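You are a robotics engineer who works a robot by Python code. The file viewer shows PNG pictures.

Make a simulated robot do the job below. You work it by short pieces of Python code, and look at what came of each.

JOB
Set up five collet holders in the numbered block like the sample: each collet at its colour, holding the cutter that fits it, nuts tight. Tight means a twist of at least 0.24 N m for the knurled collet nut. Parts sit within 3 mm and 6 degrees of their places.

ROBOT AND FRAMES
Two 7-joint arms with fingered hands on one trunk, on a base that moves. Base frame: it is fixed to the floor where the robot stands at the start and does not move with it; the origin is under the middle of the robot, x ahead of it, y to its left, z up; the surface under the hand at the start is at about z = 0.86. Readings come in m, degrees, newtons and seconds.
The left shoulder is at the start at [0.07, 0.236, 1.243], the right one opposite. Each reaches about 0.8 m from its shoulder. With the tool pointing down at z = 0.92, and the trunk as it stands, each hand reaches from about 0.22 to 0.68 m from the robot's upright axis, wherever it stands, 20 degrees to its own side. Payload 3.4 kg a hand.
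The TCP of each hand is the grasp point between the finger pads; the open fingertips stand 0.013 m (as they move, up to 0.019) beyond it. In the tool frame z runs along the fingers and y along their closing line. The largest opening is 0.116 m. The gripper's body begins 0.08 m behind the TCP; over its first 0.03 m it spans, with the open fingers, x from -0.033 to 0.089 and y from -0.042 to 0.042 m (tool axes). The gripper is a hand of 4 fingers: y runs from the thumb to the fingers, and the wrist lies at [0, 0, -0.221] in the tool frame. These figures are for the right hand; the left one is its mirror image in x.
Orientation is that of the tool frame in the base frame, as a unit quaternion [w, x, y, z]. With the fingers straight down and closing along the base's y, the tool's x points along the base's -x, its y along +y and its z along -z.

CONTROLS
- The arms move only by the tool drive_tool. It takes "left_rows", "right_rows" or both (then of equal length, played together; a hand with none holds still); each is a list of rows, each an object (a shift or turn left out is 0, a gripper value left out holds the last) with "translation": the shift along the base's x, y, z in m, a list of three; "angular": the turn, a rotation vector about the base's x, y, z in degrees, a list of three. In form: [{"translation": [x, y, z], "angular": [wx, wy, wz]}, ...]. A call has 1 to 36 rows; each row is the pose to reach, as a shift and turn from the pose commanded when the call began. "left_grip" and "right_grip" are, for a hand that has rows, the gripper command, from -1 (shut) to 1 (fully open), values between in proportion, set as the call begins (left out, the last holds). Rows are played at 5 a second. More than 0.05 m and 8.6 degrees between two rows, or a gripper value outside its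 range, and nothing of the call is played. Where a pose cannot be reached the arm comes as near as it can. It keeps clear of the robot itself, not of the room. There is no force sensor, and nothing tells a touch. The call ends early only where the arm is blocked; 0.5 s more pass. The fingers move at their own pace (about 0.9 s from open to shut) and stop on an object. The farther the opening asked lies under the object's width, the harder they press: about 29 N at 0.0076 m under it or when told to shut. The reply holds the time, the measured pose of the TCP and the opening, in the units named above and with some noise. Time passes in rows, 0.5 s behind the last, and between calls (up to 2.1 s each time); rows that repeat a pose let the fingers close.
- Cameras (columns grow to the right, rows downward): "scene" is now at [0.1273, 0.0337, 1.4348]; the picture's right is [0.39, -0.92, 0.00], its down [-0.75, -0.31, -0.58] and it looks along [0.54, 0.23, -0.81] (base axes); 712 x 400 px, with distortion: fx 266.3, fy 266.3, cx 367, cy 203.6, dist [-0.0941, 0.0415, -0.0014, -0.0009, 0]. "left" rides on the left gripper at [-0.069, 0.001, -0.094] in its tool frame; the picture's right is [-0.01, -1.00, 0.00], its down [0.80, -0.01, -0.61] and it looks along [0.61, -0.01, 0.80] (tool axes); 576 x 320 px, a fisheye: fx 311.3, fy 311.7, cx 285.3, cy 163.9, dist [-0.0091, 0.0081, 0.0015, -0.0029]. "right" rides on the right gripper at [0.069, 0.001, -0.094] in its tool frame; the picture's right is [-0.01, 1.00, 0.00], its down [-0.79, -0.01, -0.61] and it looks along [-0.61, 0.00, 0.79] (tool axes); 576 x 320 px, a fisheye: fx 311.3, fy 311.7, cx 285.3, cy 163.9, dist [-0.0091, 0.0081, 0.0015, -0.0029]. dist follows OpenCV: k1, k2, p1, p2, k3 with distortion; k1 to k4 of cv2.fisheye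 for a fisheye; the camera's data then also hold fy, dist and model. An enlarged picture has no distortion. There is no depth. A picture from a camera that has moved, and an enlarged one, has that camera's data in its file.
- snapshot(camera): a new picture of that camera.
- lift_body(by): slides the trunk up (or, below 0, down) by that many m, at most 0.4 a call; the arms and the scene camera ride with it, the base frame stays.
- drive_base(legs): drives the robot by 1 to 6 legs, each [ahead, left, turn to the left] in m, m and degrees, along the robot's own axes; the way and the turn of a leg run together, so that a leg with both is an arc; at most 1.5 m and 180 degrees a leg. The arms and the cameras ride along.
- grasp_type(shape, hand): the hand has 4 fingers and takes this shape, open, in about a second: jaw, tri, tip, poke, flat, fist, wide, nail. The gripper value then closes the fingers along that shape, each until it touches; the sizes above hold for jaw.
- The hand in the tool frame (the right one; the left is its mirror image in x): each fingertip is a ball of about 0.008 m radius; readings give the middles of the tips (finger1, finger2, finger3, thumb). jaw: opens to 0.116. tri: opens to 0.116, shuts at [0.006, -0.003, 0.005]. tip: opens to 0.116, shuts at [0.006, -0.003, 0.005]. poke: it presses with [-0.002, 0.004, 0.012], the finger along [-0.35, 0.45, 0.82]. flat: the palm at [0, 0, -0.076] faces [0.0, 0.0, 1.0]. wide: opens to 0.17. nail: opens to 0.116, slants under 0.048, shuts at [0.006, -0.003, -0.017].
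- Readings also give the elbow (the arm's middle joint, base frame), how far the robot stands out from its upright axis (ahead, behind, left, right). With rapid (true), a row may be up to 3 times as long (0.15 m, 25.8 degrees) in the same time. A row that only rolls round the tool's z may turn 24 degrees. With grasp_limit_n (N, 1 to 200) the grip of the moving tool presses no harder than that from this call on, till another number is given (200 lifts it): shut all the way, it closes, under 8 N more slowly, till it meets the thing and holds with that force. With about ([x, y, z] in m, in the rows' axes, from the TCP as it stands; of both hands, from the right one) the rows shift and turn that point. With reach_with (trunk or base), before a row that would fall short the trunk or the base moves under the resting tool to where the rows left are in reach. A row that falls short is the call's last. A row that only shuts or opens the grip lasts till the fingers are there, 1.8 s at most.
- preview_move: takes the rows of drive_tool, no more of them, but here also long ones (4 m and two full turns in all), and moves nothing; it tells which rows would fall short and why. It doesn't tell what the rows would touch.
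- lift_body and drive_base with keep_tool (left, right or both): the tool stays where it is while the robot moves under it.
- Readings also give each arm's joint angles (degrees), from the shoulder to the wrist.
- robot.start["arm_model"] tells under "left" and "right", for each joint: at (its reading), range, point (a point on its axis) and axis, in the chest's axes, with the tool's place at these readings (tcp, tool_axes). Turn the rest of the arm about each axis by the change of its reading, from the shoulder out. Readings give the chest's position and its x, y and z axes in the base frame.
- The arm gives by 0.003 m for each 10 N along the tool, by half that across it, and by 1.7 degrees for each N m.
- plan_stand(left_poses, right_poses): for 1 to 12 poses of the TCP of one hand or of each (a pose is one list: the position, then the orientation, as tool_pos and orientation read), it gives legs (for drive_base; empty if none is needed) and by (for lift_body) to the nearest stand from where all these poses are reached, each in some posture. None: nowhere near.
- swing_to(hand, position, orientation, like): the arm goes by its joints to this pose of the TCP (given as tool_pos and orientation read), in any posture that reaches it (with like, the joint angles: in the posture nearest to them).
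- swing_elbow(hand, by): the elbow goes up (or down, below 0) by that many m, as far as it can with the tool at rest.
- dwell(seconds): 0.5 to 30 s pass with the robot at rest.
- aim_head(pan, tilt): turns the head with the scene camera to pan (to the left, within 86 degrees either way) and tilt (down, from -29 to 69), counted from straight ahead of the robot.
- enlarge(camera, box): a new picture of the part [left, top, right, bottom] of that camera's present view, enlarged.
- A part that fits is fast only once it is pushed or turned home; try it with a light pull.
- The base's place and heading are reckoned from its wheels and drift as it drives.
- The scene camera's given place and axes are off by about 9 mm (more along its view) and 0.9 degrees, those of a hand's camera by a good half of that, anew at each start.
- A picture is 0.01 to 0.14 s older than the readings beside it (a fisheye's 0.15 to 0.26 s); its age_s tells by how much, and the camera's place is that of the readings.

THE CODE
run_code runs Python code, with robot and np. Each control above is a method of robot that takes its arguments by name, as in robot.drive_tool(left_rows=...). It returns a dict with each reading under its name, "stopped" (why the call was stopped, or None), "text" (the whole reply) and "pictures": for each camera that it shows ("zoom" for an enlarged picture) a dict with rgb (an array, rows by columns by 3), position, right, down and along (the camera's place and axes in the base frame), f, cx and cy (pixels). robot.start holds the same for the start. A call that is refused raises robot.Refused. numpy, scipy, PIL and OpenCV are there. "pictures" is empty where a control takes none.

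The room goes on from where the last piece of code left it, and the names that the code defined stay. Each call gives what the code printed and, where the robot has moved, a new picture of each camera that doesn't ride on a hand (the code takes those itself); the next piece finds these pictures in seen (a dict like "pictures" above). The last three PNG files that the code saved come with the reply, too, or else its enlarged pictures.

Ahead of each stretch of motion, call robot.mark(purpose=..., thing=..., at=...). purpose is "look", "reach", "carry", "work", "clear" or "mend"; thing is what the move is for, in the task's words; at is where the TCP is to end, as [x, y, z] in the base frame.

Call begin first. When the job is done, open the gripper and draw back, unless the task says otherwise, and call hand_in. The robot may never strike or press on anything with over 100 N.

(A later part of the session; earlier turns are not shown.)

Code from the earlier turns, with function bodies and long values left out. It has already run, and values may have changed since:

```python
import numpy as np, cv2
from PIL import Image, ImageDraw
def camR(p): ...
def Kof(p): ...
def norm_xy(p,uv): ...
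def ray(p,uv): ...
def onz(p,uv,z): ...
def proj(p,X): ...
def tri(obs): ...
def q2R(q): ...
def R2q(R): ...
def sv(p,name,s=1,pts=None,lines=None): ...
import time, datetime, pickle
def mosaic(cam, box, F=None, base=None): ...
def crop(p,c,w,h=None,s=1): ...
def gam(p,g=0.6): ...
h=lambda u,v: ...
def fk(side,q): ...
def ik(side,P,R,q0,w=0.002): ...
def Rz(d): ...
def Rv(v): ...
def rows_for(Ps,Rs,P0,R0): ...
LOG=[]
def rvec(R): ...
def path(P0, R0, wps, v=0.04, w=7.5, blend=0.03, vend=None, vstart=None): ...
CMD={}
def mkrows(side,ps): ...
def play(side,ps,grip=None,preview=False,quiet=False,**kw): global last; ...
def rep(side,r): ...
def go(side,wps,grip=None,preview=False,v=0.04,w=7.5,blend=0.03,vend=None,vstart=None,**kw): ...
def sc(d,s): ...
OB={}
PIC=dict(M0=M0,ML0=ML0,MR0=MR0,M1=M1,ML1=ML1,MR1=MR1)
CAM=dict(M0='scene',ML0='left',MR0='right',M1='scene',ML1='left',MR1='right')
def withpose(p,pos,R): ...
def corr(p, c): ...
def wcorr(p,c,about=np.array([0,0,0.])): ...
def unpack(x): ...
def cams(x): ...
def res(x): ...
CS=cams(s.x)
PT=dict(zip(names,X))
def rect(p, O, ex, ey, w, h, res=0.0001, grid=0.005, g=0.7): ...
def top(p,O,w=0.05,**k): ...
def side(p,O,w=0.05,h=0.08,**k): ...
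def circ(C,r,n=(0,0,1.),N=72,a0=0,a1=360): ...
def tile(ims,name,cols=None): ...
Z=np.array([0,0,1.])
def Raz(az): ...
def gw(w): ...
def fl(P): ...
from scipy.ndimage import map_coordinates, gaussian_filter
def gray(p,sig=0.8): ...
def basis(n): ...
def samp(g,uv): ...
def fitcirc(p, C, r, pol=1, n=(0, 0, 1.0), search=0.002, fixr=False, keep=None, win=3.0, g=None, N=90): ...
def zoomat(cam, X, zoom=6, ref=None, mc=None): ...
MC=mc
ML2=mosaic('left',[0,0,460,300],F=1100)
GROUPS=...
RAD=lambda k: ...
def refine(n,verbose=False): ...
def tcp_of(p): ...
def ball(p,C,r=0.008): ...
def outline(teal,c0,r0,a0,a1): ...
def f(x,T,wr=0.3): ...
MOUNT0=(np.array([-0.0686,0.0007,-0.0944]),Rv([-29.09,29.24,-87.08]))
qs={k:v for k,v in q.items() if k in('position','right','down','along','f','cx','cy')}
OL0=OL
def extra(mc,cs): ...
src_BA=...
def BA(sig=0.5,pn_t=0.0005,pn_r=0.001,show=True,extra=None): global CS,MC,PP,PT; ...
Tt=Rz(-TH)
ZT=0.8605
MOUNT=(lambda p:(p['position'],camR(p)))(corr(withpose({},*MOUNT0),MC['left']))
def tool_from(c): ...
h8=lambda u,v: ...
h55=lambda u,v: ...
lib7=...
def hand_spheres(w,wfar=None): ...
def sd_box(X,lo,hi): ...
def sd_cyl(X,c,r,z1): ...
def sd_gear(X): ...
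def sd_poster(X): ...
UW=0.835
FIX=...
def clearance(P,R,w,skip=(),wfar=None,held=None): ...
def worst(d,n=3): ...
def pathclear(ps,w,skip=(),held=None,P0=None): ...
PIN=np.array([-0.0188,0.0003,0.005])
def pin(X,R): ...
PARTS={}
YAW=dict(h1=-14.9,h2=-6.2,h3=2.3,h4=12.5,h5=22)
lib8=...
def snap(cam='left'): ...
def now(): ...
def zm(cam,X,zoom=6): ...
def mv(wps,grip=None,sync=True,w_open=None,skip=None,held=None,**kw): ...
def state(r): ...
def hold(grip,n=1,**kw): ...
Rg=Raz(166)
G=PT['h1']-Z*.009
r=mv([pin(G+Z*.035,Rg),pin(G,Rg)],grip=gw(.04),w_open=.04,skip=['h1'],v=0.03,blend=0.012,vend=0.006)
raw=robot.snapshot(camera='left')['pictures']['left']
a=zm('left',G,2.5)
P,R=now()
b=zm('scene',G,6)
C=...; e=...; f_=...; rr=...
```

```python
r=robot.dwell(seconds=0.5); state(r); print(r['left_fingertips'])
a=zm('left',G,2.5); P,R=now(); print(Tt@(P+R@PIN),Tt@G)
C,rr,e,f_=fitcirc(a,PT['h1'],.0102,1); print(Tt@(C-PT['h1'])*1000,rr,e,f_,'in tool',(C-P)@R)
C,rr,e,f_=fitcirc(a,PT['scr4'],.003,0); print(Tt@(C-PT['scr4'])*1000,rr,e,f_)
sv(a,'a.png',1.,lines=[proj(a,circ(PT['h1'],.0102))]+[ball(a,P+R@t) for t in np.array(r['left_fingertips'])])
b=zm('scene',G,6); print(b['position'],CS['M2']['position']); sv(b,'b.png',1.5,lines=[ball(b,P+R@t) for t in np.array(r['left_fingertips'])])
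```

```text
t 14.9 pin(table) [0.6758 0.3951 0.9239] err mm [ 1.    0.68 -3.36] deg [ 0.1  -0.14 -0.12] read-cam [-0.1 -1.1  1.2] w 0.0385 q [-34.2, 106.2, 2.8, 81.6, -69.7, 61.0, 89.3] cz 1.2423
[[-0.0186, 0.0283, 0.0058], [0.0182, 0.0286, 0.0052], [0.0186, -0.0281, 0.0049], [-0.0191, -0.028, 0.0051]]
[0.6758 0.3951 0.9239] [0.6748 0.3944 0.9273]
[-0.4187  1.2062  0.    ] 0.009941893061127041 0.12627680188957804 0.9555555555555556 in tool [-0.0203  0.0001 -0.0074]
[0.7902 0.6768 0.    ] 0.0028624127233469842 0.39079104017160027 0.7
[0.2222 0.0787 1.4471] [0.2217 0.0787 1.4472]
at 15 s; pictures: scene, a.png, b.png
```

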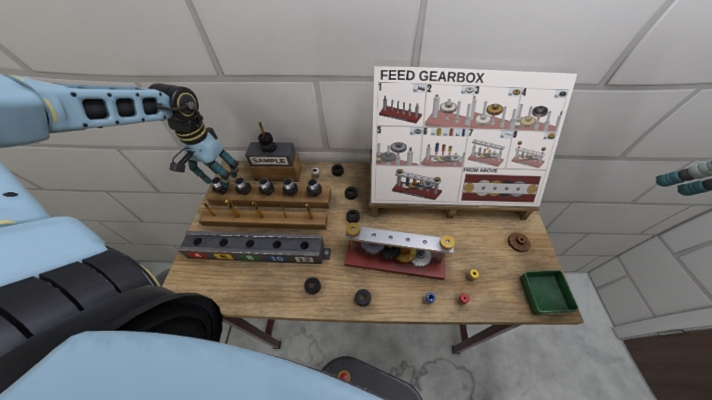

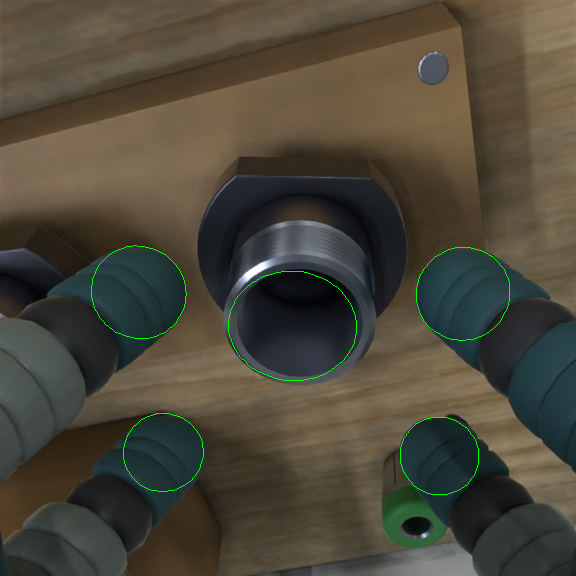

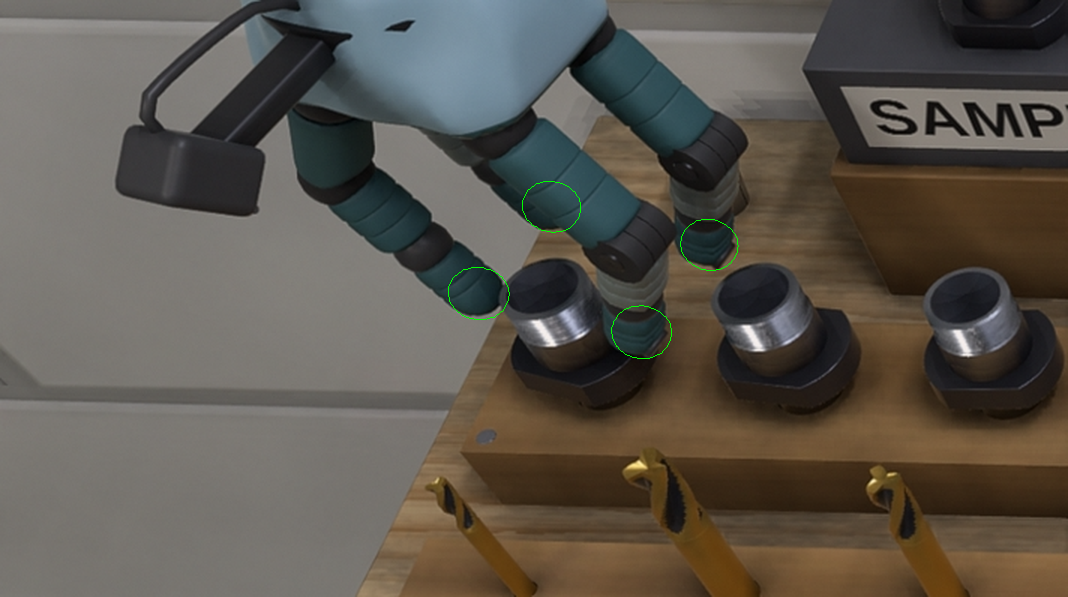

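```python
# restore the unbroken chain of commanded poses
Ph,Rh=tool_from(corr(ML2,MC['left'])); Pch,Rch=LOG[1][2]
CMD['left']=(CMD['left'][0]+(Pch-Ph), CMD['left'][1]@Rh.T@Rch)
print('chain pin',Tt@(CMD['left'][0]+CMD['left'][1]@PIN))
ML3=mosaic('left',[60,0,480,300],F=1100)
c=corr(ML3,MC['left']); ks=['h1','h2','h3','scr4','scr3','green','c6','c12','c10','tabBL','woodFLtop','blkFLtop']
sv(c,'a.png',0.6,pts=proj(c,np.array([PT[k] for k in ks])))
```

```text
chain pin [0.6769 0.3943 0.925 ]
at 15 s; pictures: a.png
```

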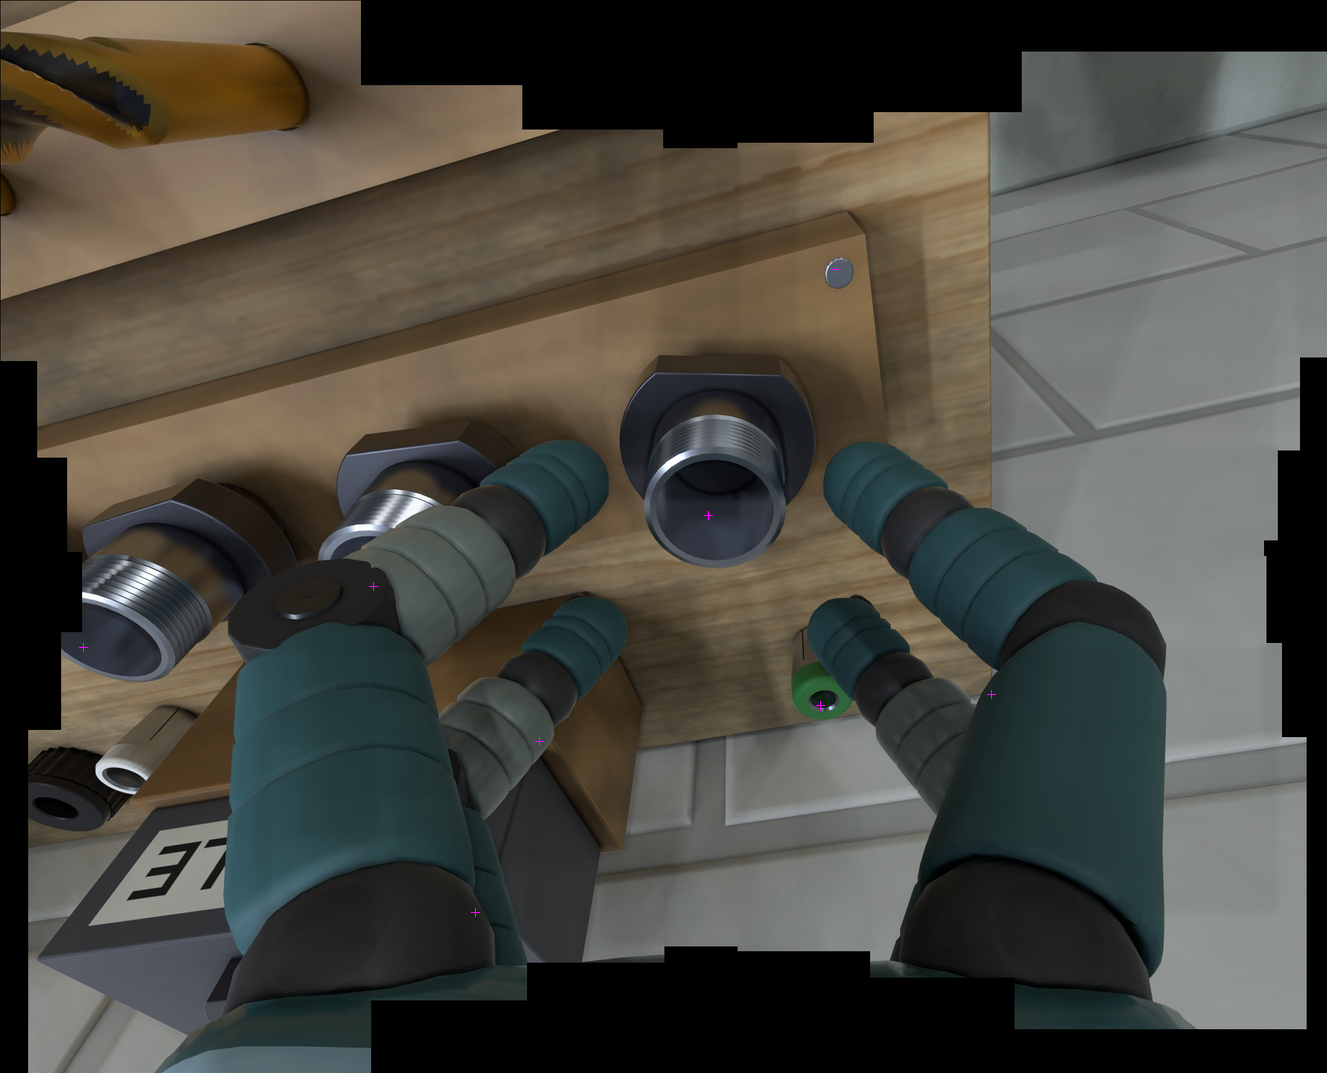

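```python
OB['ML3']=sc(dict(h1=(715,507),scr4=(839,272),h3=(105,637),nutC=(55,806),green=(823,699)),0.6)
PIC['ML3']=ML3; CAM['ML3']='left'
for n in OB: OB[n].pop('white',None)
SG={n:(.0008,.0015) for n in PIC}; SG['ML2']=(.006,.02); SG['ML3']=(.0012,.002)
exec(src_BA.replace("(pp/np.r_[[pn_t]*3,[pn_r]*3]).ravel()","(pp/np.array([[SG[n][0]]*3+[SG[n][1]]*3 for n in pn])).ravel()"))
CS['ML3']=corr(ML3,MC['left']); 
c=CS['ML3']
for k in ('h1','h3','scr4','nutC'):
    r0,pol=RAD(k); C0=onz(c,OB['ML3'][k],PT[k][2]); d=PT[k]-c['position']; d[2]=0; d/=np.linalg.norm(d)
    C,rr,e,f_=fitcirc(c,C0,r0*0.98,pol,search=0.001,win=5,keep=(lambda D:D@d>-.15) if k[0]=='n' else None); print(k,rr,e,f_,proj(c,C)-OB['ML3'][k]); 
    if f_>.5: OB['ML3'][k]=proj(c,C)
TN0=np.array(LOG[1][0]['left_fingertips'])
q3=crop(ML3,(715/.6,590/.6),1100,600); im=gaussian_filter(q3['rgb'].astype(np.float32),(1,1,0)); teal=(im[...,1]+im[...,2])/2/(im[...,0]+3)
TN3=np.array(r['left_fingertips']); pq=withpose(q3,*MOUNT)
OL3=[outline(teal,proj(pq,t),r0,a0,a1) for t,(r0,a0,a1) in zip(TN3,[(75,-40,100),(62,-30,60),(62,110,170),(75,80,215)])]
qs3={k:v for k,v in q3.items() if k in qs}
def extra(mc,cs):
    r=[]
    for q_,OL_,TN_ in ((qs,OL0,TN0),(qs3,OL3,TN3)):
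        p=corr(withpose(q_,*MOUNT0),mc['left'])
        for o,t in zip(OL_,TN_): r.append((np.linalg.norm(np.cross(ray(p,o),t-p['position']),axis=1)-0.0077)/0.0003/3)
    return np.concatenate(r)
BA(0.4,extra=extra)
MOUNT=(lambda p:(p['position'],camR(p)))(corr(withpose({},*MOUNT0),MC['left']))
d=PT['hole12']-PT['hole4']; print(np.linalg.norm(d)/4,np.degrees(np.arctan2(d[0],-d[1])), MOUNT[0])
for n,(Pc,Rc) in (('ML2',LOG[1][2]),('ML3',CMD['left'])):
    P,R=tool_from(CS[n]); P2,R2=tool_from(corr(PIC[n],MC['left']))
    print(n,'true-cmd',(P-Pc)*1000,rvec(R@Rc.T),'true-reported',(P-P2)*1000,rvec(R@R2.T))
print(fitcirc(CS['ML3'],PT['h1'],.0103,1))
```

```text
h1 0.009978486834354783 0.1137625809347032 0.9333333333333333 [0.1407 9.1062]
h3 0.009913399627255657 0.13871652083433472 0.6888888888888889 [-2.1475  6.0779]
scr4 0.002868652835139804 0.40252634420662603 0.9555555555555556 [0.9135 2.2372]
nutC 0.016715306773407136 0.2894719713460706 0.5918367346938775 [-0.4884  2.7422]
Traceback (most recent call last):
  File "code30", line 24, in <module>
    BA(0.4,extra=extra)
    ~~^^^^^^^^^^^^^^^^^
KeyError: 'white'
at 15 s; pictures: none, as the robot has not moved
```

```python
GROUPS[2]=['red','blue','yellow','green']
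BA(0.4,extra=extra)
MOUNT=(lambda p:(p['position'],camR(p)))(corr(withpose({},*MOUNT0),MC['left']))
d=PT['hole12']-PT['hole4']; print(np.linalg.norm(d)/4,np.degrees(np.arctan2(d[0],-d[1])), MOUNT[0])
for n,(Pc,Rc) in (('ML2',LOG[1][2]),('ML3',CMD['left'])):
    P,R=tool_from(CS[n]); P2,R2=tool_from(corr(PIC[n],MC['left']))
    print(n,'true-cmd',(P-Pc)*1000,rvec(R@Rc.T),'true-reported',(P-P2)*1000,rvec(R@R2.T))
print(fitcirc(CS['ML3'],PT['h1'],.0103,1))
```

```text
cost 37.04820842842419
scene [  5.5672  -3.8521 -12.4556] [ 0.6742 -0.0041 -0.4711]
left [  3.338   -3.0552 -14.6271] [-0.4418  0.2024  0.2178]
right [-3.1706  7.8403 -1.5857] [0.8032 0.0267 0.34  ]
b0 [-0.0001 -0.0007 -0.     -0.      0.      0.0014]
M0 [ 0.14 -0.02  0.09] [ 0.007 -0.023  0.008] rms 0.2
ML0 [-0.28  0.04  0.52] [0.006 0.022 0.018] rms 0.13
MR0 [-0.19  0.41 -0.16] [ 0.038 -0.023  0.022] rms 0.42
M1 [-0.07 -0.12 -0.03] [-0.005  0.014 -0.005] rms 0.36
ML1 [-0.26 -0.45  0.32] [-0.014 -0.035  0.039] rms 0.1
MR1 [ 0.07 -0.17  0.15] [-0.011  0.024 -0.008] rms 0.42
ML2 [ 0.64 -0.39  1.68] [-0.015  0.071  0.002] rms 0.15
M2 [ 0.02  0.08 -0.09] [ 0.013  0.009 -0.014] rms 0.12
ML3 [-0.65  0.89 -1.68] [-0.003  0.016 -0.062] rms 0.33
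blue    [0.4305 0.0199 0.8892] [ 0.4071 -0.1413  0.8892] [('MR1', 0.8)]
gb1     [0.4868 0.1747 0.9533] [ 0.5169 -0.0184  0.9533] []
gb2     [0.4958 0.1398 0.9533] [ 0.5123 -0.0542  0.9533] [('MR1', 1.0)]
gb3     [0.5048 0.1046 0.9533] [ 0.5075 -0.0902  0.9533] []
gb4     [0.5136 0.0698 0.9533] [ 0.5028 -0.1258  0.9533] [('MR0', 0.9), ('MR1', 0.8)]
green   [0.5751 0.6632 0.8892] [0.7801 0.4025 0.8892] [('M1', 1.7), ('ML3', 1.0)]
h1      [0.4809 0.6171 0.9357] [0.6755 0.3947 0.9357] []
h2      [0.5046 0.5576 0.9357] [0.6755 0.3306 0.9357] []
h3      [0.5283 0.4981 0.9356] [0.6754 0.2665 0.9356] []
h4      [0.5521 0.4385 0.9357] [0.6754 0.2024 0.9357] []
h5      [0.5758 0.3789 0.9357] [0.6753 0.1382 0.9357] []
hole10  [0.4013 0.3786 0.9034] [0.5131 0.2026 0.9034] []
hole12  [0.425  0.319  0.9034] [0.5131 0.1385 0.9034] []
hole4   [0.3302 0.5572 0.9034] [0.5133 0.3949 0.9034] []
hole6   [0.3539 0.4977 0.9034] [0.5133 0.3308 0.9034] []
hole8   [0.3776 0.4381 0.9034] [0.5132 0.2667 0.9034] []
nutA    [0.3582 0.2661 0.8781] [0.4314 0.1141 0.8781] []
nutB    [0.3786 0.1532 0.8781] [0.4084 0.0018 0.8781] []
nutC    [0.6923 0.3731 0.8781] [0.7813 0.0895 0.8781] []
nutD    [0.6292 0.2994 0.8781] [0.6954 0.0446 0.8781] []
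nutE    [0.5614 0.2615 0.8781] [0.6184 0.0345 0.8781] []
red     [ 0.4556 -0.0477  0.8892] [ 0.4054 -0.2133  0.8892] [('M1', 1.2), ('MR1', 0.9)]
scr1    [0.5279 0.3266 0.8853] [0.6114 0.1074 0.8853] []
scr2    [0.6079 0.3584 0.8894] [0.6975 0.1073 0.8894] []
scr3    [0.3877 0.6137 0.8853] [0.5877 0.4261 0.8853] []
scr4    [0.449  0.6379 0.8895] [0.6536 0.4257 0.8895] []
tabFL   [0.1655 0.5664 0.8599] [0.3638 0.4646 0.8599] []
yellow  [ 0.5182 -0.0566  0.8893] [ 0.4602 -0.2449  0.8893] [('MR0', 1.5), ('M1', 0.9), ('MR1', 1.8)]
0.06410216520795307 21.719850209943285 [-0.0799 -0.0025 -0.1042]
ML2 true-cmd [-0.9437 -0.2519  0.5991] [ 0.1825  0.2717 -0.148 ] true-reported [ 0.9657  0.4378 -1.56  ] [ 0.0473 -0.0362  0.0407]
ML3 true-cmd [-1.4558 -0.4027  0.7103] [ 0.075   0.2352 -0.2526] true-reported [-0.2171 -0.6637  1.8792] [-0.0241 -0.0061  0.0586]
(array([0.4809, 0.6171, 0.9357]), np.float64(0.01028342062671095), 0.11290364495960684, 0.9333333333333333)
at 15 s; pictures: none, as the robot has not moved
```

```python
TH=21.72; Tt=Rz(-TH); ZT=0.860
for k in ('white','c4','c6','c8','c10','c12'): PT[k]=PT[k]+[.0003,.0004,-.0007]
lib9=r'''
def now():
    Pc,Rc=CMD['left']; return Pc+OFF[0],Rv(OFF[1])@Rc
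def tocmd(P,R): return np.asarray(P)-OFF[0],Rv(-OFF[1])@R
def handcam(p,pose=None):
    P,R=pose or now(); return withpose(p,P+R@MOUNT[0],R@MOUNT[1])
def snap(cam='left'):
    p=robot.snapshot(camera=cam)['pictures'][cam]
    return handcam(p) if cam=='left' else corr(p,MC[cam])
def zm(cam,X,zoom=6):
    W,H=(712,400) if cam=='scene' else (576,320)
    c=proj(snap(cam),X); w,h=W/zoom,H/zoom
    l=int(np.clip(c[0]-w/2,0,W-w)); t=int(np.clip(c[1]-h/2,0,H-h))
    p=robot.enlarge(camera=cam,box=[l,t,int(l+w),int(t+h)])['pictures']['zoom']
    return handcam(p) if cam=='left' else corr(p,MC[cam])
def ease(ps,P0):
    Pa,Ra=ps[-2] if len(ps)>1 else P0; Pb,Rb=ps[-1]
    at=lambda t:(Pa+(Pb-Pa)*t,Rv(rvec(Rb@Ra.T)*t)@Ra)
    return ps[:-1]+[at(.75),at(.96),at(1)]
def mv(wps,grip=None,w_open=None,skip=None,held=None,preview=False,settle=True,v=0.04,w=7.8,blend=0.03,vend=None,vstart=None,**kw):
    ps=path(*now(),wps,v=v,w=w,blend=blend,vend=vend,vstart=vstart)
    if settle: ps=ease(ps,now())
    if skip is not None:
        c=pathclear(ps,w_open,skip,held,now()); print('clear',c)
        if c[0][1]<0.5 and not preview: raise Exception('too close')
    ps=[tocmd(*p) for p in ps]
    if preview: return play('left',ps,preview=True)
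    st=max(1,int(np.ceil(len(ps)/36))); pv=robot.preview_move(left_rows=mkrows('left',ps[::-1][::st][::-1]))['text'].split('\n')[0]
    if 'every row' not in pv and not kw.pop('force',False): raise Exception(pv)
    r=play('left',ps,grip=grip,quiet=True,**kw); state(r); return r
def reported():
    return tool_from(corr(robot.snapshot(camera='left')['pictures']['left'],MC['left']))
def state(r):
    P,R=now(); Pr,Rr=reported()
    print('t',r['t'],'pin(table)',Tt@(P+R@PIN),'reported-mine mm',np.round(Tt@(Pr-P)*1000,1),'deg',np.round(Tt@rvec(Rr@R.T),2),'w',r['left_grip_width'],'q',r['left_joint angles'],'cz',r['chest position'][2])
    extra=[l for l in r['text'].split('\n') if l and l.split(':')[0] not in r]
    if extra: print(extra)
def circ3(p,C,r,pol,n=Z,search=0.003,keep=None,bias=0.33,g=None):
    # place of a circle of known radius from one picture
    C=np.array(C,float)
    for it in range(3):
        C1,r1,e,f=fitcirc(p,C,r,pol,n,search=search if it==0 else 0,keep=keep,win=5 if it==0 else 3,g=g)
        if f<0.3: return C1,9,f
        px=np.linalg.norm(C1-p['position'])/p['f']; r1=r1+bias*px*pol
        C=p['position']+(C1-p['position'])*r/r1
    return C,e,f
'''
open('lib9.py','w').write(lib9); exec(lib9)
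P,R=tool_from(CS['ML3']); OFF=[P-CMD['left'][0],rvec(R@CMD['left'][1].T)]
a=zm('left',G,2.5); P,R=now()
C,e,f_=circ3(a,PT['h1'],.01033,1); print((C-PT['h1'])*1000,e,f_,'in tool',(C-P)@R, 'pair mid',(TN3[0]+TN3[3])/2)
pickle.dump((MC,PT,MOUNT0,MOUNT,OB),open('cal.pkl','wb'))
```

```text
[ 0.1316 -0.0448 -0.2776] 0.1019902276909064 0.9444444444444444 in tool [-0.0185  0.0002 -0.0046] pair mid [-0.0188  0.0001  0.0054]
at 15 s; pictures: 334_zoom.png
```

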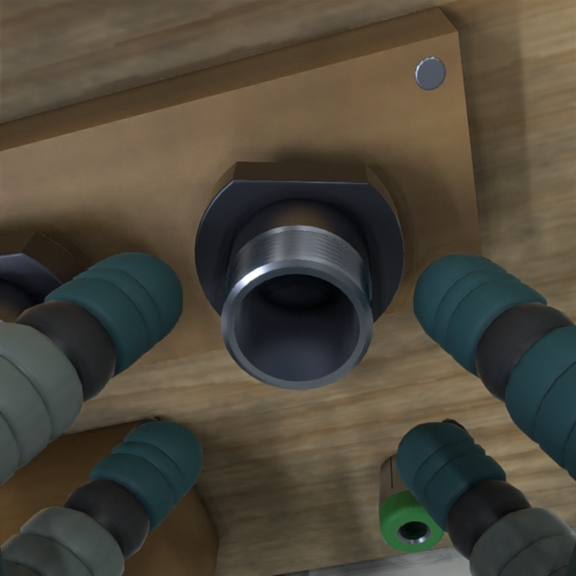

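```python
r=hold(gw(.017),n=2)
a=zm('left',G,2.5); P,R=now()
C,e,f_=circ3(a,PT['h1'],.01031,1); print((C-PT['h1'])*1000,e,f_,'in tool',(C-P)@R)
sv(a,'a.png',1.,lines=[proj(a,circ(PT['h1'],.0103))]+[ball(a,P+R@t) for t in np.array(r['left_fingertips'])])
```

```text
t 16.6 pin(table) [0.6749 0.3953 0.9258] reported-mine mm [ 0.3  0.7 -1.6] deg [ 0.06 -0.01 -0.05] w 0.0192 q [-34.4, 106.2, 3.0, 81.5, -69.6, 61.0, 89.2] cz 1.2424
tips [[-0.0193, 0.0182, 0.0043], [0.0191, 0.0089, 0.0016], [0.019, -0.0089, 0.0011], [-0.0192, -0.0173, 0.0035]]
[2.772  0.0236 1.5043] 0.3162579059790755 0.5777777777777777 in tool [-0.0159  0.0005 -0.0064]
at 17 s; pictures: scene, a.png
```

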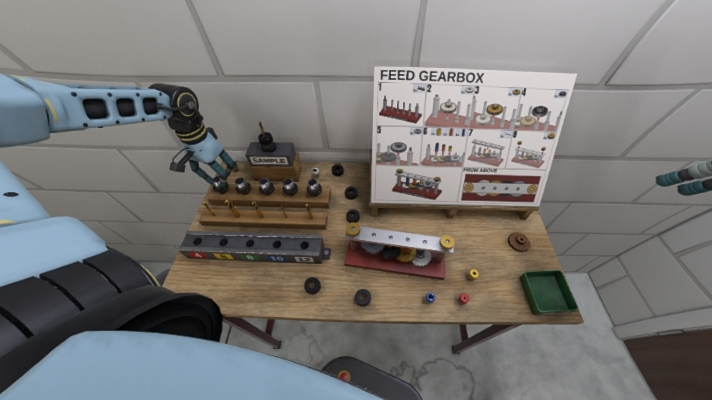

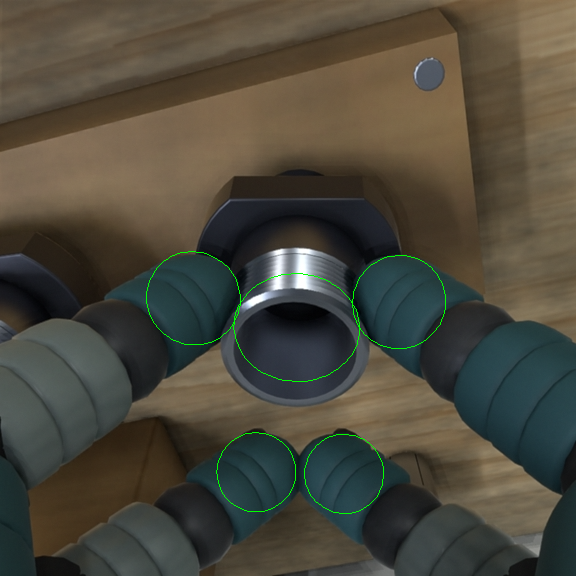

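```python
a=zm('left',G,4); b=zm('scene',G,6); c=zm('right',G,6)
ims=[]
for p,s_ in ((a,1),(b,3.5),(c,5)):
    q=crop(p,proj(p,PT['h1']-Z*.015),576/s_,576/s_,s_); sv(gam(q,.7),'t.png',1,lines=[proj(q,circ(PT['h1'],.0103)),proj(q,circ(PT['h1']-Z*.025,.02))]); ims.append(np.array(Image.open('t.png')))
import os; os.remove('t.png'); tile(ims,'a.png')
print(r['text'])
```

```text
t: 16.6
left_tool_pos: [0.4992, 0.6195, 0.9303]
left_orientation: [-0.001, 0.998, 0.067, 0.0]
left_grip_width: 0.0192
left_shape: tri
left_fingertips: [[-0.0193, 0.0182, 0.0043], [0.0191, 0.0089, 0.0016], [0.019, -0.0089, 0.0011], [-0.0192, -0.0173, 0.0035]]
left_joint angles: [-34.4, 106.2, 3.0, 81.5, -69.6, 61.0, 89.2]
left_elbow: [0.2323, 0.5505, 1.2926]
right_tool_pos: [0.5281, -0.2337, 1.1891]
right_orientation: [-0.097, 0.77, -0.619, -0.122]
right_grip_width: 0.116
right_shape: jaw
right_fingertips: [[0.0181, 0.0654, 0.0054], [-0.0189, 0.0659, 0.0055], [-0.0192, -0.0657, 0.0053], [0.0185, -0.066, 0.0047]]
right_joint angles: [117.0, 68.3, -95.1, 97.7, -59.7, 101.8, 23.4]
right_elbow: [0.2789, -0.4256, 1.2995]
left joints allow a turn about the tool's z of: [260.0, -120.0]
trunk travel left (down, up): [-0.749, 0.191]
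robot x, y, heading: [0.1018, 0.0507, 0.0]
stands out: [0.511, 0.263, 0.621, 0.543]
chest position: [0.0982, 0.0541, 1.2424]
chest axes: [[1.0, 0.0014, -0.0018], [-0.0014, 1.0, -0.0003], [0.0018, 0.0003, 1.0]]
head pan, tilt: [22.8, 54.1]
at 17 s; pictures: a.png
```

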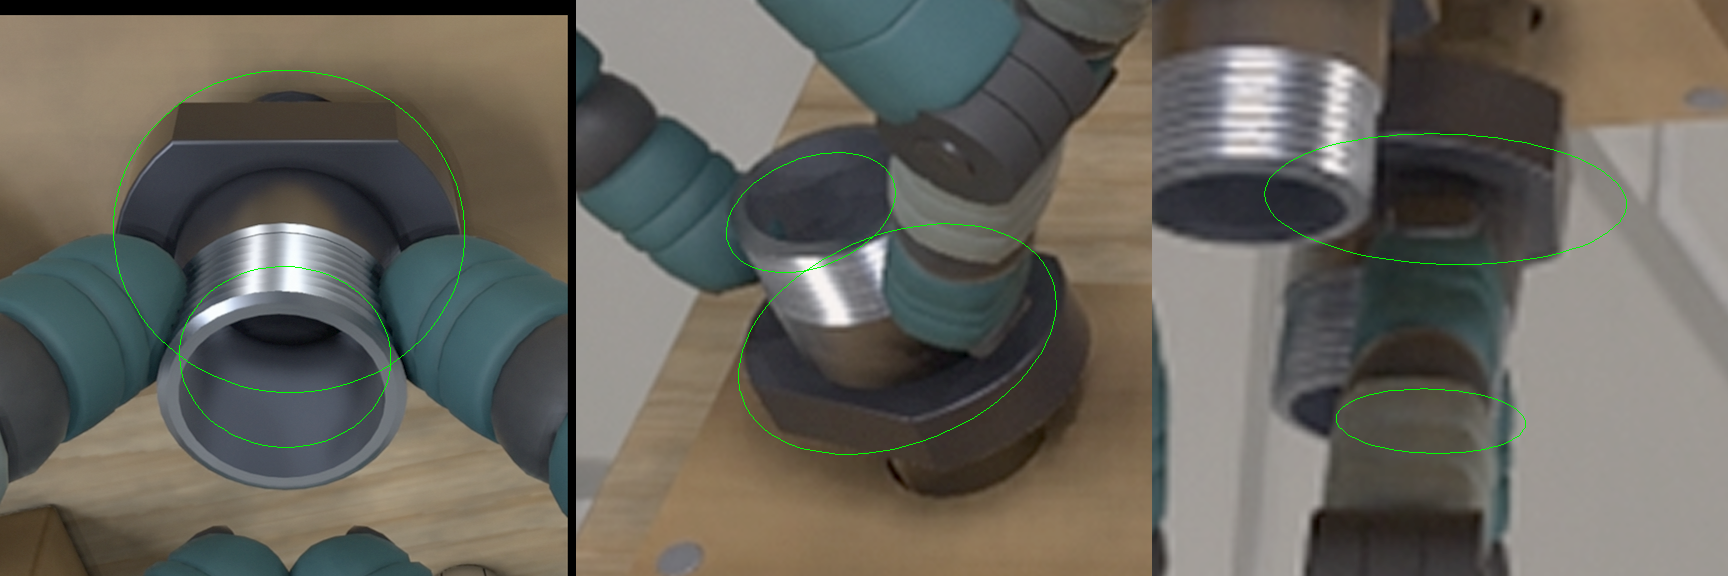

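```python
lib10=r'''
def edges_on(p,Xs,Ns,pol,win=4,g=None):
    # Xs model points, Ns points just outside; returns edge pixels, normals, ok
    g=gray(p) if g is None else g; uv=proj(p,Xs); tn=np.gradient(uv,axis=0); nr=np.c_[tn[:,1],-tn[:,0]]; nr/=np.linalg.norm(nr,axis=1)[:,None]
    nr*=np.sign(((proj(p,Ns)-uv)*nr).sum(1))[:,None]
    t=np.arange(-win,win+.01,.25); q=uv[:,None]+t[None,:,None]*nr[:,None]
    d=samp(g,q+.7*nr[:,None])-samp(g,q-.7*nr[:,None]); d=d*pol if pol else np.abs(d)
    i=d.argmax(1); m=d.max(1); w=np.clip(d-0.6*m[:,None],0,None)*(np.abs(t[None]-t[i][:,None])<2); tt=(w*t).sum(1)/np.maximum(w.sum(1),1e-9)
    H,W=g.shape; ok=(i>0)&(i<len(t)-1)&(m>max(0.006,0.2*np.percentile(m,75)))&(uv[:,0]>3)&(uv[:,1]>3)&(uv[:,0]<W-4)&(uv[:,1]<H-4)
    return uv+tt[:,None]*nr,nr,ok
def show(ps,X,size,lines3=(),name='a.png',g=0.7,px=560,pts3=None,cols=None):
    ims=[]
    for p in ps:
        w=size*p['f']/((np.asarray(X)-p['position'])@p['along']); q=crop(p,proj(p,X),w,w,px/w)
        sv(gam(q,g),'/tmp/t.png',1,lines=[proj(q,L) for L in lines3],pts=None if pts3 is None else proj(q,np.array(pts3))); ims.append(np.array(Image.open('/tmp/t.png')))
    tile(ims,name,cols)
'''
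open('lib10.py','w').write(lib10); exec(lib10)
a2=zm('left',G,2.5)
print('screw',Tt@(fitcirc(a2,PT['scr4'],.0029,0)[0]-fitcirc(CS['ML3'],PT['scr4'],.0029,0)[0])*1000)
C0=PT['h1']+Tt.T@[.003,0,.001]
for tl in (0,3,6):
    n=Tt.T@Rv([0,tl,0])@Z
    C,e,f_=circ3(a,C0,.01031,1,n); print(tl,Tt@(C-PT['h1'])*1000,e,f_)
n=Tt.T@Rv([0,4,0])@Z; C,e,f_=circ3(a,C0,.01031,1,n)
show([a,b],C-Z*.015,.07,[circ(C,.0103,n),circ(C-n*.025,.02,n),circ(C-n*.025,.0125,n),circ(C-n*.035,.02,n)],px=700)
```

```text
screw [ 0.1483 -0.0128  0.    ]
0 [ 2.9749 -1.167   3.1239] 0.3613763585037385 0.5444444444444444
3 [ 4.7435 -1.6333 -0.7834] 0.648458659718643 0.7
6 [ 3.8425 -1.3438  0.7387] 0.5814544641450153 0.45555555555555555
at 17 s; pictures: t.png, a.png
```

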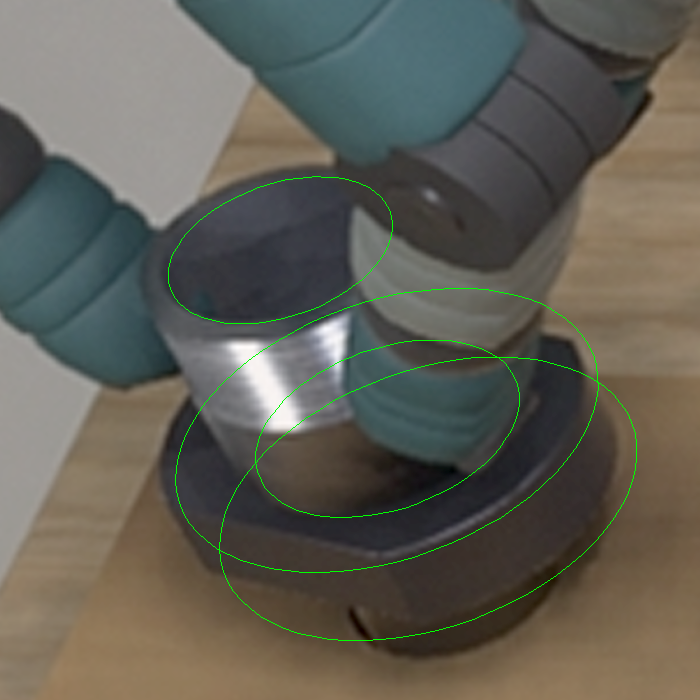

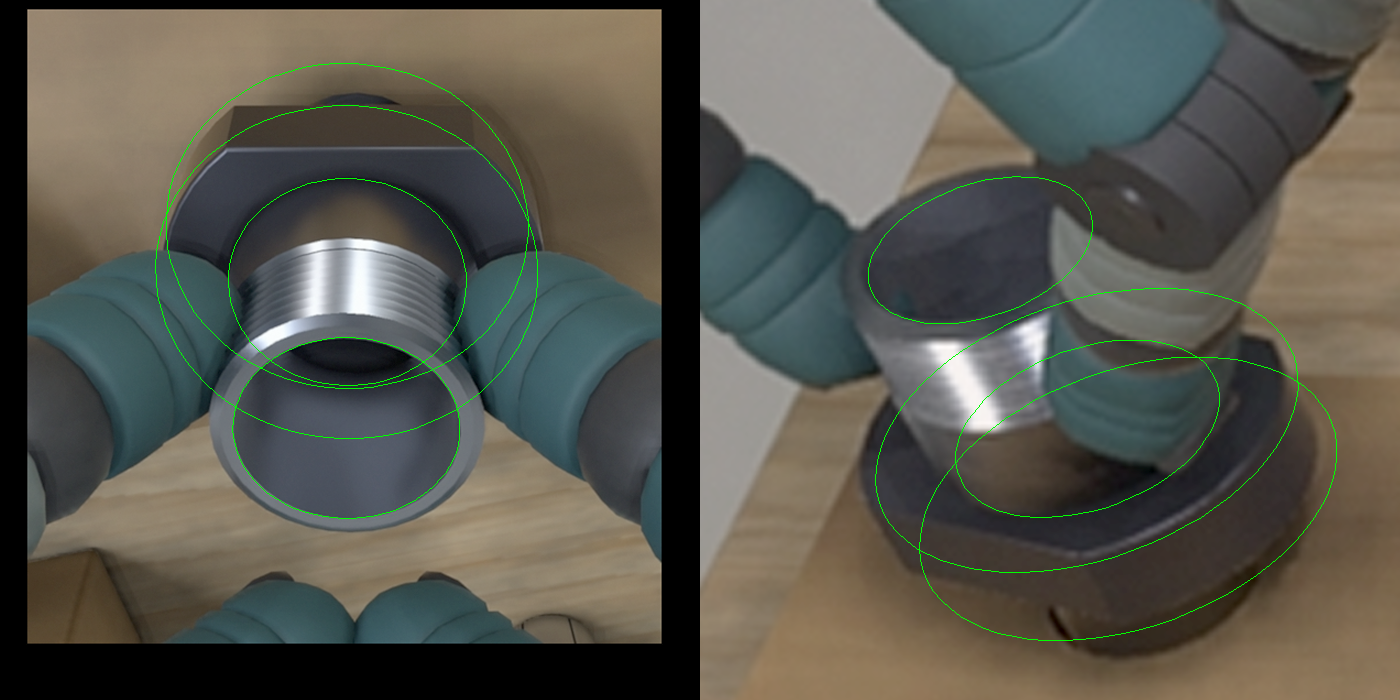

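```python
def sv(p,name,s=1,pts=None,lines=None):
    im=Image.fromarray(p['rgb'] if isinstance(p,dict) else p)
    if s!=1: im=im.resize((int(im.width*s),int(im.height*s)),Image.LANCZOS)
    d=ImageDraw.Draw(im)
    if pts is not None:
        for u,v in np.asarray(pts).reshape(-1,2):
            u=(u+.5)*s-.5; v=(v+.5)*s-.5
            d.line([u-4,v,u+4,v],fill=(255,0,255)); d.line([u,v-4,u,v+4],fill=(255,0,255))
    if lines is not None:
        for L in lines: d.line([tuple((np.array(a)+.5)*s-.5) for a in L],fill=(0,255,0))
    if name: im.save(name)
    return np.array(im)
def show(ps,X,size,lines3=(),name='a.png',g=0.7,px=500,pts3=None,cols=None):
    ims=[]
    for p in ps:
        w=size*p['f']/((np.asarray(X)-p['position'])@p['along']); q=crop(p,proj(p,X),w,w,px/w)
        ims.append(sv(gam(q,g),None,1,lines=[proj(q,L) for L in lines3],pts=None if pts3 is None else proj(q,np.array(pts3))))
    if name: tile(ims,name,cols)
    return ims
robot.mark(purpose='mend',thing='collet holder',at=fl(now()[0]))
r=hold(gw(.033),n=2)
a=zm('left',G,3); b=zm('scene',G,6); P,R=now()
C,e,f_=circ3(a,PT['h1'],.01031,1); print(Tt@(C-PT['h1'])*1000,e,f_,'in tool',(C-P)@R)
show([a,b],C-Z*.015,.07,[circ(PT['h1'],.0103),circ(PT['h1']-Z*.025,.02)])
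```

```text
t 17.8 pin(table) [0.6749 0.3953 0.9258] reported-mine mm [ 0.5  0.7 -2.2] deg [ 0.02 -0.01 -0.06] w 0.0338 q [-34.4, 106.2, 3.0, 81.5, -69.6, 60.9, 89.2] cz 1.2423
tips [[-0.0185, 0.0238, 0.0041], [0.0193, 0.024, 0.0038], [0.0188, -0.0238, 0.004], [-0.0195, -0.0251, 0.0036]]
[-0.8783  0.4332  0.3192] 0.13501276356769748 0.9333333333333333 in tool [-0.0196 -0.     -0.0052]
at 18 s; pictures: scene, a.png
```

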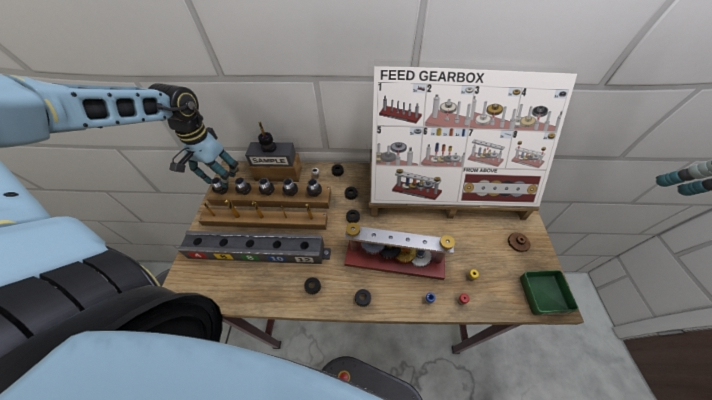

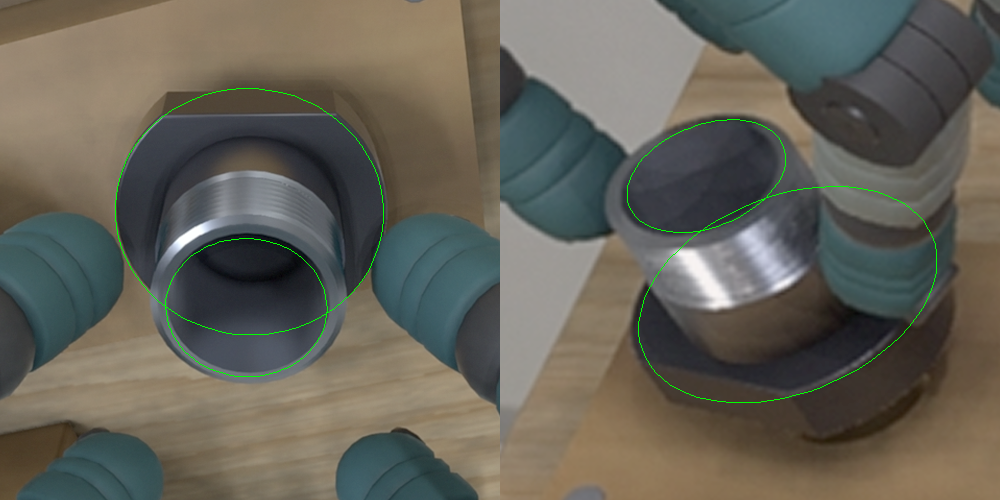

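```python
robot.mark(purpose='reach',thing='collet holder',at=fl(now()[0]))
r=hold(-1,n=2,grasp_limit_n=7)
a=zm('left',G,3); b=zm('scene',G,6); P,R=now()
C,e,f_=circ3(a,PT['h1'],.01031,1); print(Tt@(C-PT['h1'])*1000,e,f_,'in tool',(C-P)@R)
show([a,b],C-Z*.015,.07,[circ(PT['h1'],.0103),circ(PT['h1']-Z*.025,.02)])
```

```text
t 19.3 pin(table) [0.6749 0.3953 0.9258] reported-mine mm [ 0.5  0.7 -2.2] deg [ 0.02 -0.01 -0.06] w 0.0196 q [-34.4, 106.2, 3.0, 81.5, -69.6, 60.9, 89.2] cz 1.2423
tips [[-0.0186, 0.0194, 0.0051], [0.0189, 0.0128, 0.0037], [0.0192, -0.0103, 0.0045], [-0.019, -0.0209, 0.0036]]
[-0.8173  0.5176  0.277 ] 0.16520346166556996 0.9444444444444444 in tool [-0.0196 -0.0001 -0.0052]
at 20 s; pictures: scene, a.png
```

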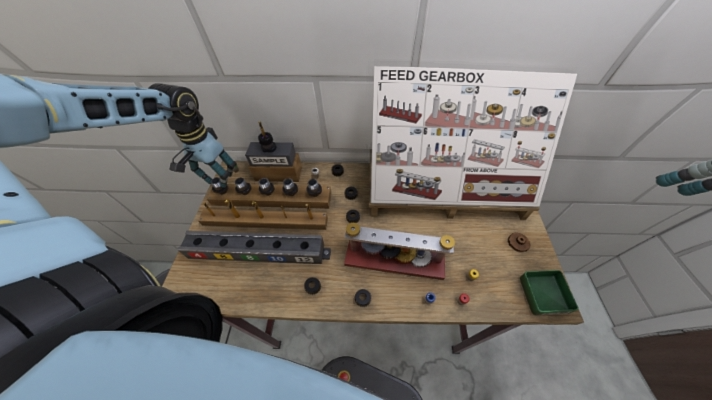

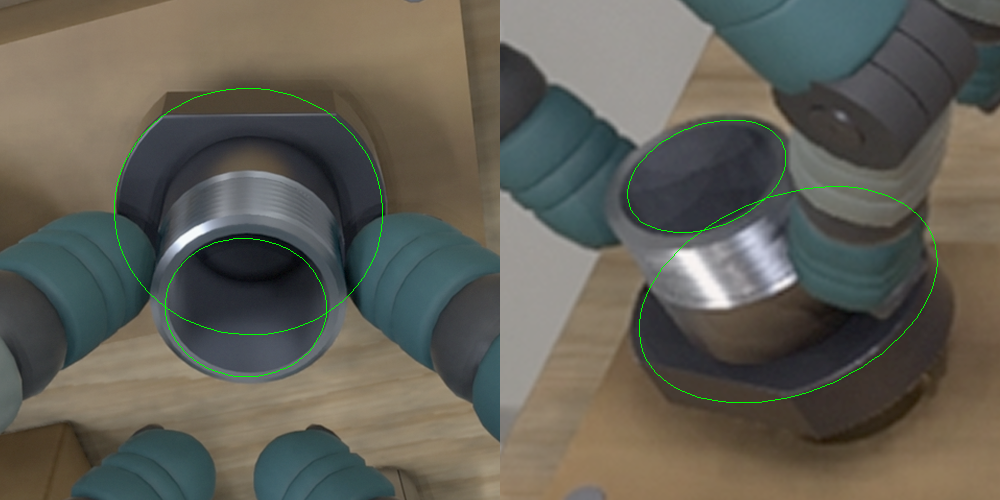

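```python
r=robot.dwell(seconds=1.0); state(r); print(r['left_fingertips'])
a=zm('left',G,3); b=zm('scene',G,6); P,R=now()
C,e,f_=circ3(a,PT['h1'],.01031,1); print(Tt@(C-PT['h1'])*1000,e,f_,'in tool',(C-P)@R)
show([a,b],C-Z*.015,.07,[circ(PT['h1'],.0103),circ(PT['h1']-Z*.025,.02)])
```

```text
t 20.7 pin(table) [0.6749 0.3953 0.9258] reported-mine mm [-1.2 -0.3  0.2] deg [ 0.07 -0.18 -0.14] w 0.0137 q [-34.4, 106.2, 3.0, 81.5, -69.6, 60.9, 89.2] cz 1.2423
[[-0.0189, 0.0167, 0.0045], [0.0192, 0.007, 0.0051], [0.0195, -0.0041, 0.0051], [-0.0187, -0.0186, 0.0044]]
[-0.6716  0.8357  0.3891] 0.11592158013955482 0.9444444444444444 in tool [-0.0195 -0.0005 -0.0053]
at 21 s; pictures: scene, a.png
```

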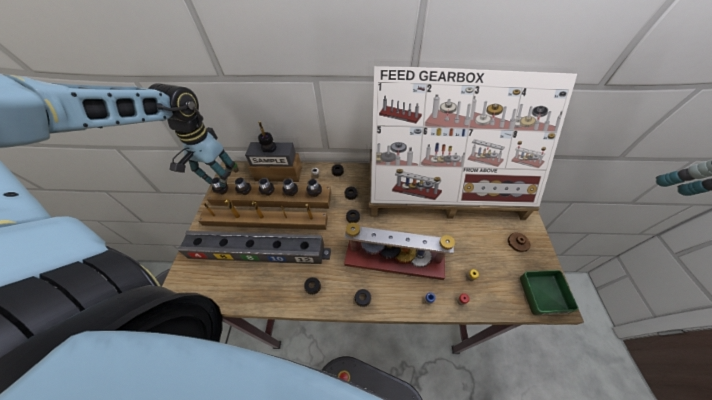

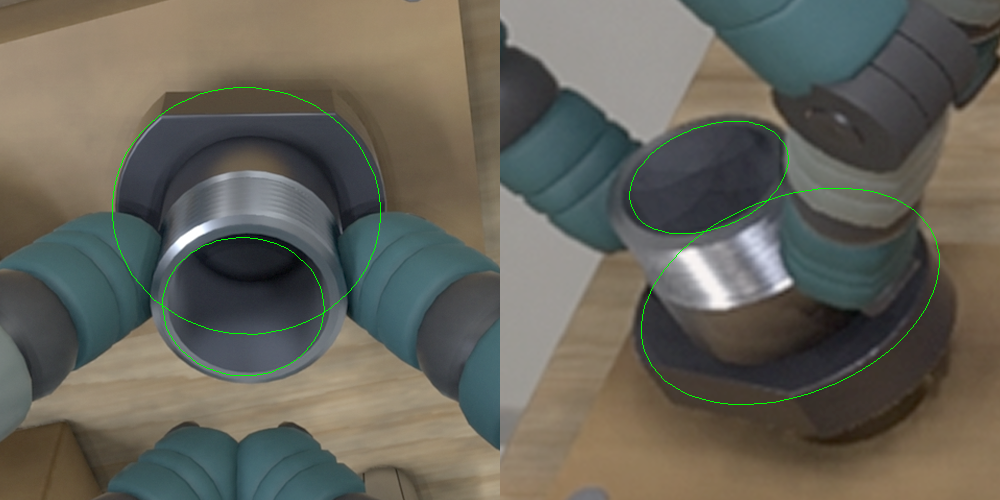

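```python
P,R=now()
robot.mark(purpose='carry',thing='collet holder',at=fl(pin(PT['hole4']+Z*.026,Raz(181))[0]))
r=mv([(P+Z*.008,R)],v=0.006); print(r['left_fingertips'])
a=zm('left',G+Z*.008,3); b=zm('scene',G,6); P,R=now()
C,e,f_=circ3(a,PT['h1']+Z*.008,.01031,1); print(Tt@(C-PT['h1'])*1000,e,f_,'in tool',(C-P)@R)
show([a,b],C-Z*.015,.07,[circ(C,.0103),circ(C-Z*.025,.02)])
```

```text
t 21.8 pin(table) [0.6749 0.3953 0.9338] reported-mine mm [-1.6 -0.1 -1.7] deg [-0.11 -0.12 -0.06] w 0.014 q [-32.1, 106.0, 1.9, 81.8, -70.0, 62.0, 89.3] cz 1.2423
[[-0.0189, 0.0167, 0.0045], [0.0193, 0.0067, 0.0046], [0.0194, -0.0044, 0.0035], [-0.0187, -0.0186, 0.0044]]
[-0.7455  0.9944  8.3036] 0.2237897920566013 0.9444444444444444 in tool [-0.0196 -0.0006 -0.0052]
at 22 s; pictures: scene, a.png
```

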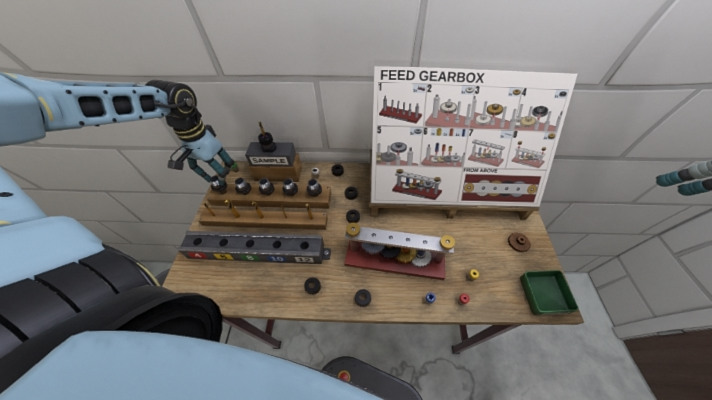

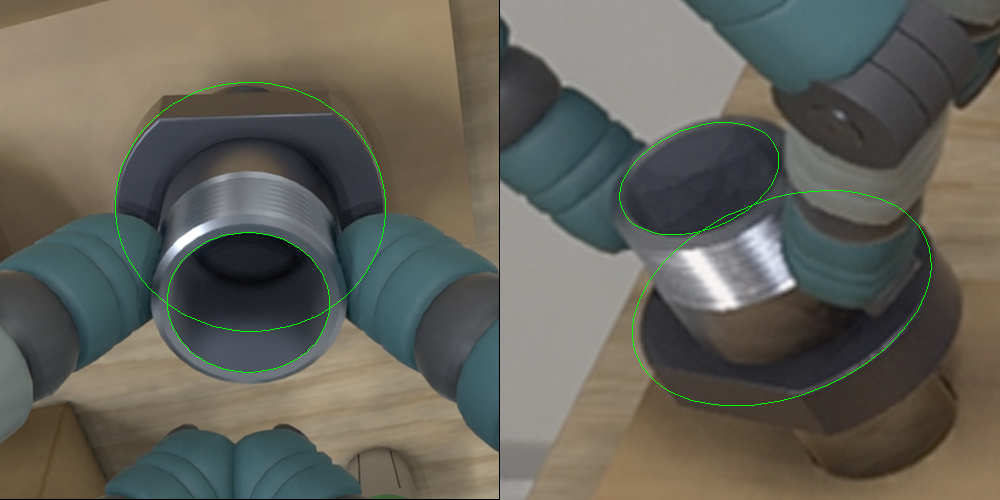

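```python
SC=(CS['M2']['position'],camR(CS['M2'])); RC=(CS['MR1']['position'],camR(CS['MR1']))
def fixcam(cam,p): return handcam(p) if cam=='left' else withpose(p,*(SC if cam=='scene' else RC))
def snap(cam='left'): return fixcam(cam,robot.snapshot(camera=cam)['pictures'][cam])
def zm(cam,X,zoom=6):
    W,H=(712,400) if cam=='scene' else (576,320)
    c=proj(snap(cam),X); w,h=W/zoom,H/zoom
    l=int(np.clip(c[0]-w/2,0,W-w)); t=int(np.clip(c[1]-h/2,0,H-h))
    return fixcam(cam,robot.enlarge(camera=cam,box=[l,t,int(l+w),int(t+h)])['pictures']['zoom'])
def refresh():
    for k in ('h1','h2','h3','h4','h5'):
        if k in PARTS: PARTS[k]=[(PT[k],.0125),(PT[k]-Z*.025,.02)]
    for k in ('nutA','nutB','nutC','nutD','nutE'):
        if k in PARTS: PARTS[k]=[(PT[k],.018)]
    for k in ('red','blue','yellow','white','green'):
        if k in PARTS: PARTS[k]=[(PT[k]+Z*.001,.0102)]
    for d_ in (4,6,8,10,12):
        if 'c%d'%d_ in PARTS: PARTS['c%d'%d_]=[(PT['c%d'%d_],d_/2000)]
refresh()
HELD_H=np.array([[PIN[0],0,z,.0105] for z in np.arange(.01,.0615,.005)]+[[PIN[0]+.012*np.cos(a),.012*np.sin(a),.025,.008] for a in np.linspace(0,6.28,12)])
P,R=now(); X0=P+R@PIN; Ri=Raz(181); H=PT['hole4']
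up=lambda X,z:np.r_[X[:2],z]
del PARTS['h1']
r=mv([pin(up(X0,1.018),R),pin(up(H,1.018),Ri),pin(up(H,.982),Ri)],w_open=.02,skip=['rack'],held=HELD_H,v=0.035,blend=.022)
print(r['left_fingertips'])
a=zm('left',H+Z*.04,2.2); b=zm('scene',H+Z*.04,6); c=zm('right',H+Z*.04,6); P,R=now()
C,e,f_=circ3(a,P+R@[-.0196,-.0006,-.0052],.01031,1); print(Tt@(C-H)*1000,e,f_,'in tool',(C-P)@R)
show([a,b,c],H+Z*.04,.12,[circ(C,.0103),circ(C-Z*.025,.02),circ(H,.0103)],px=600)
```

```text
clear [('block', 7.5), ('table', 14.2), ('c6', 14.9), ('h2', 19.7)]
t 24.4 pin(table) [0.5129 0.3955 0.982 ] reported-mine mm [-1.4 -0.1  0.9] deg [ 0.02 -0.12  0.43] w 0.0139 q [21.4, 132.9, -58.9, 122.5, -64.1, 47.6, 105.3] cz 1.2423
[[-0.0189, 0.0167, 0.0045], [0.0193, 0.0067, 0.0046], [0.0194, -0.0044, 0.0035], [-0.0187, -0.0186, 0.0044]]
[-0.1325  0.8883 88.3327] 0.12546559469313365 0.8888888888888888 in tool [-0.0189 -0.0006 -0.0047]
at 24 s; pictures: scene, a.png
```

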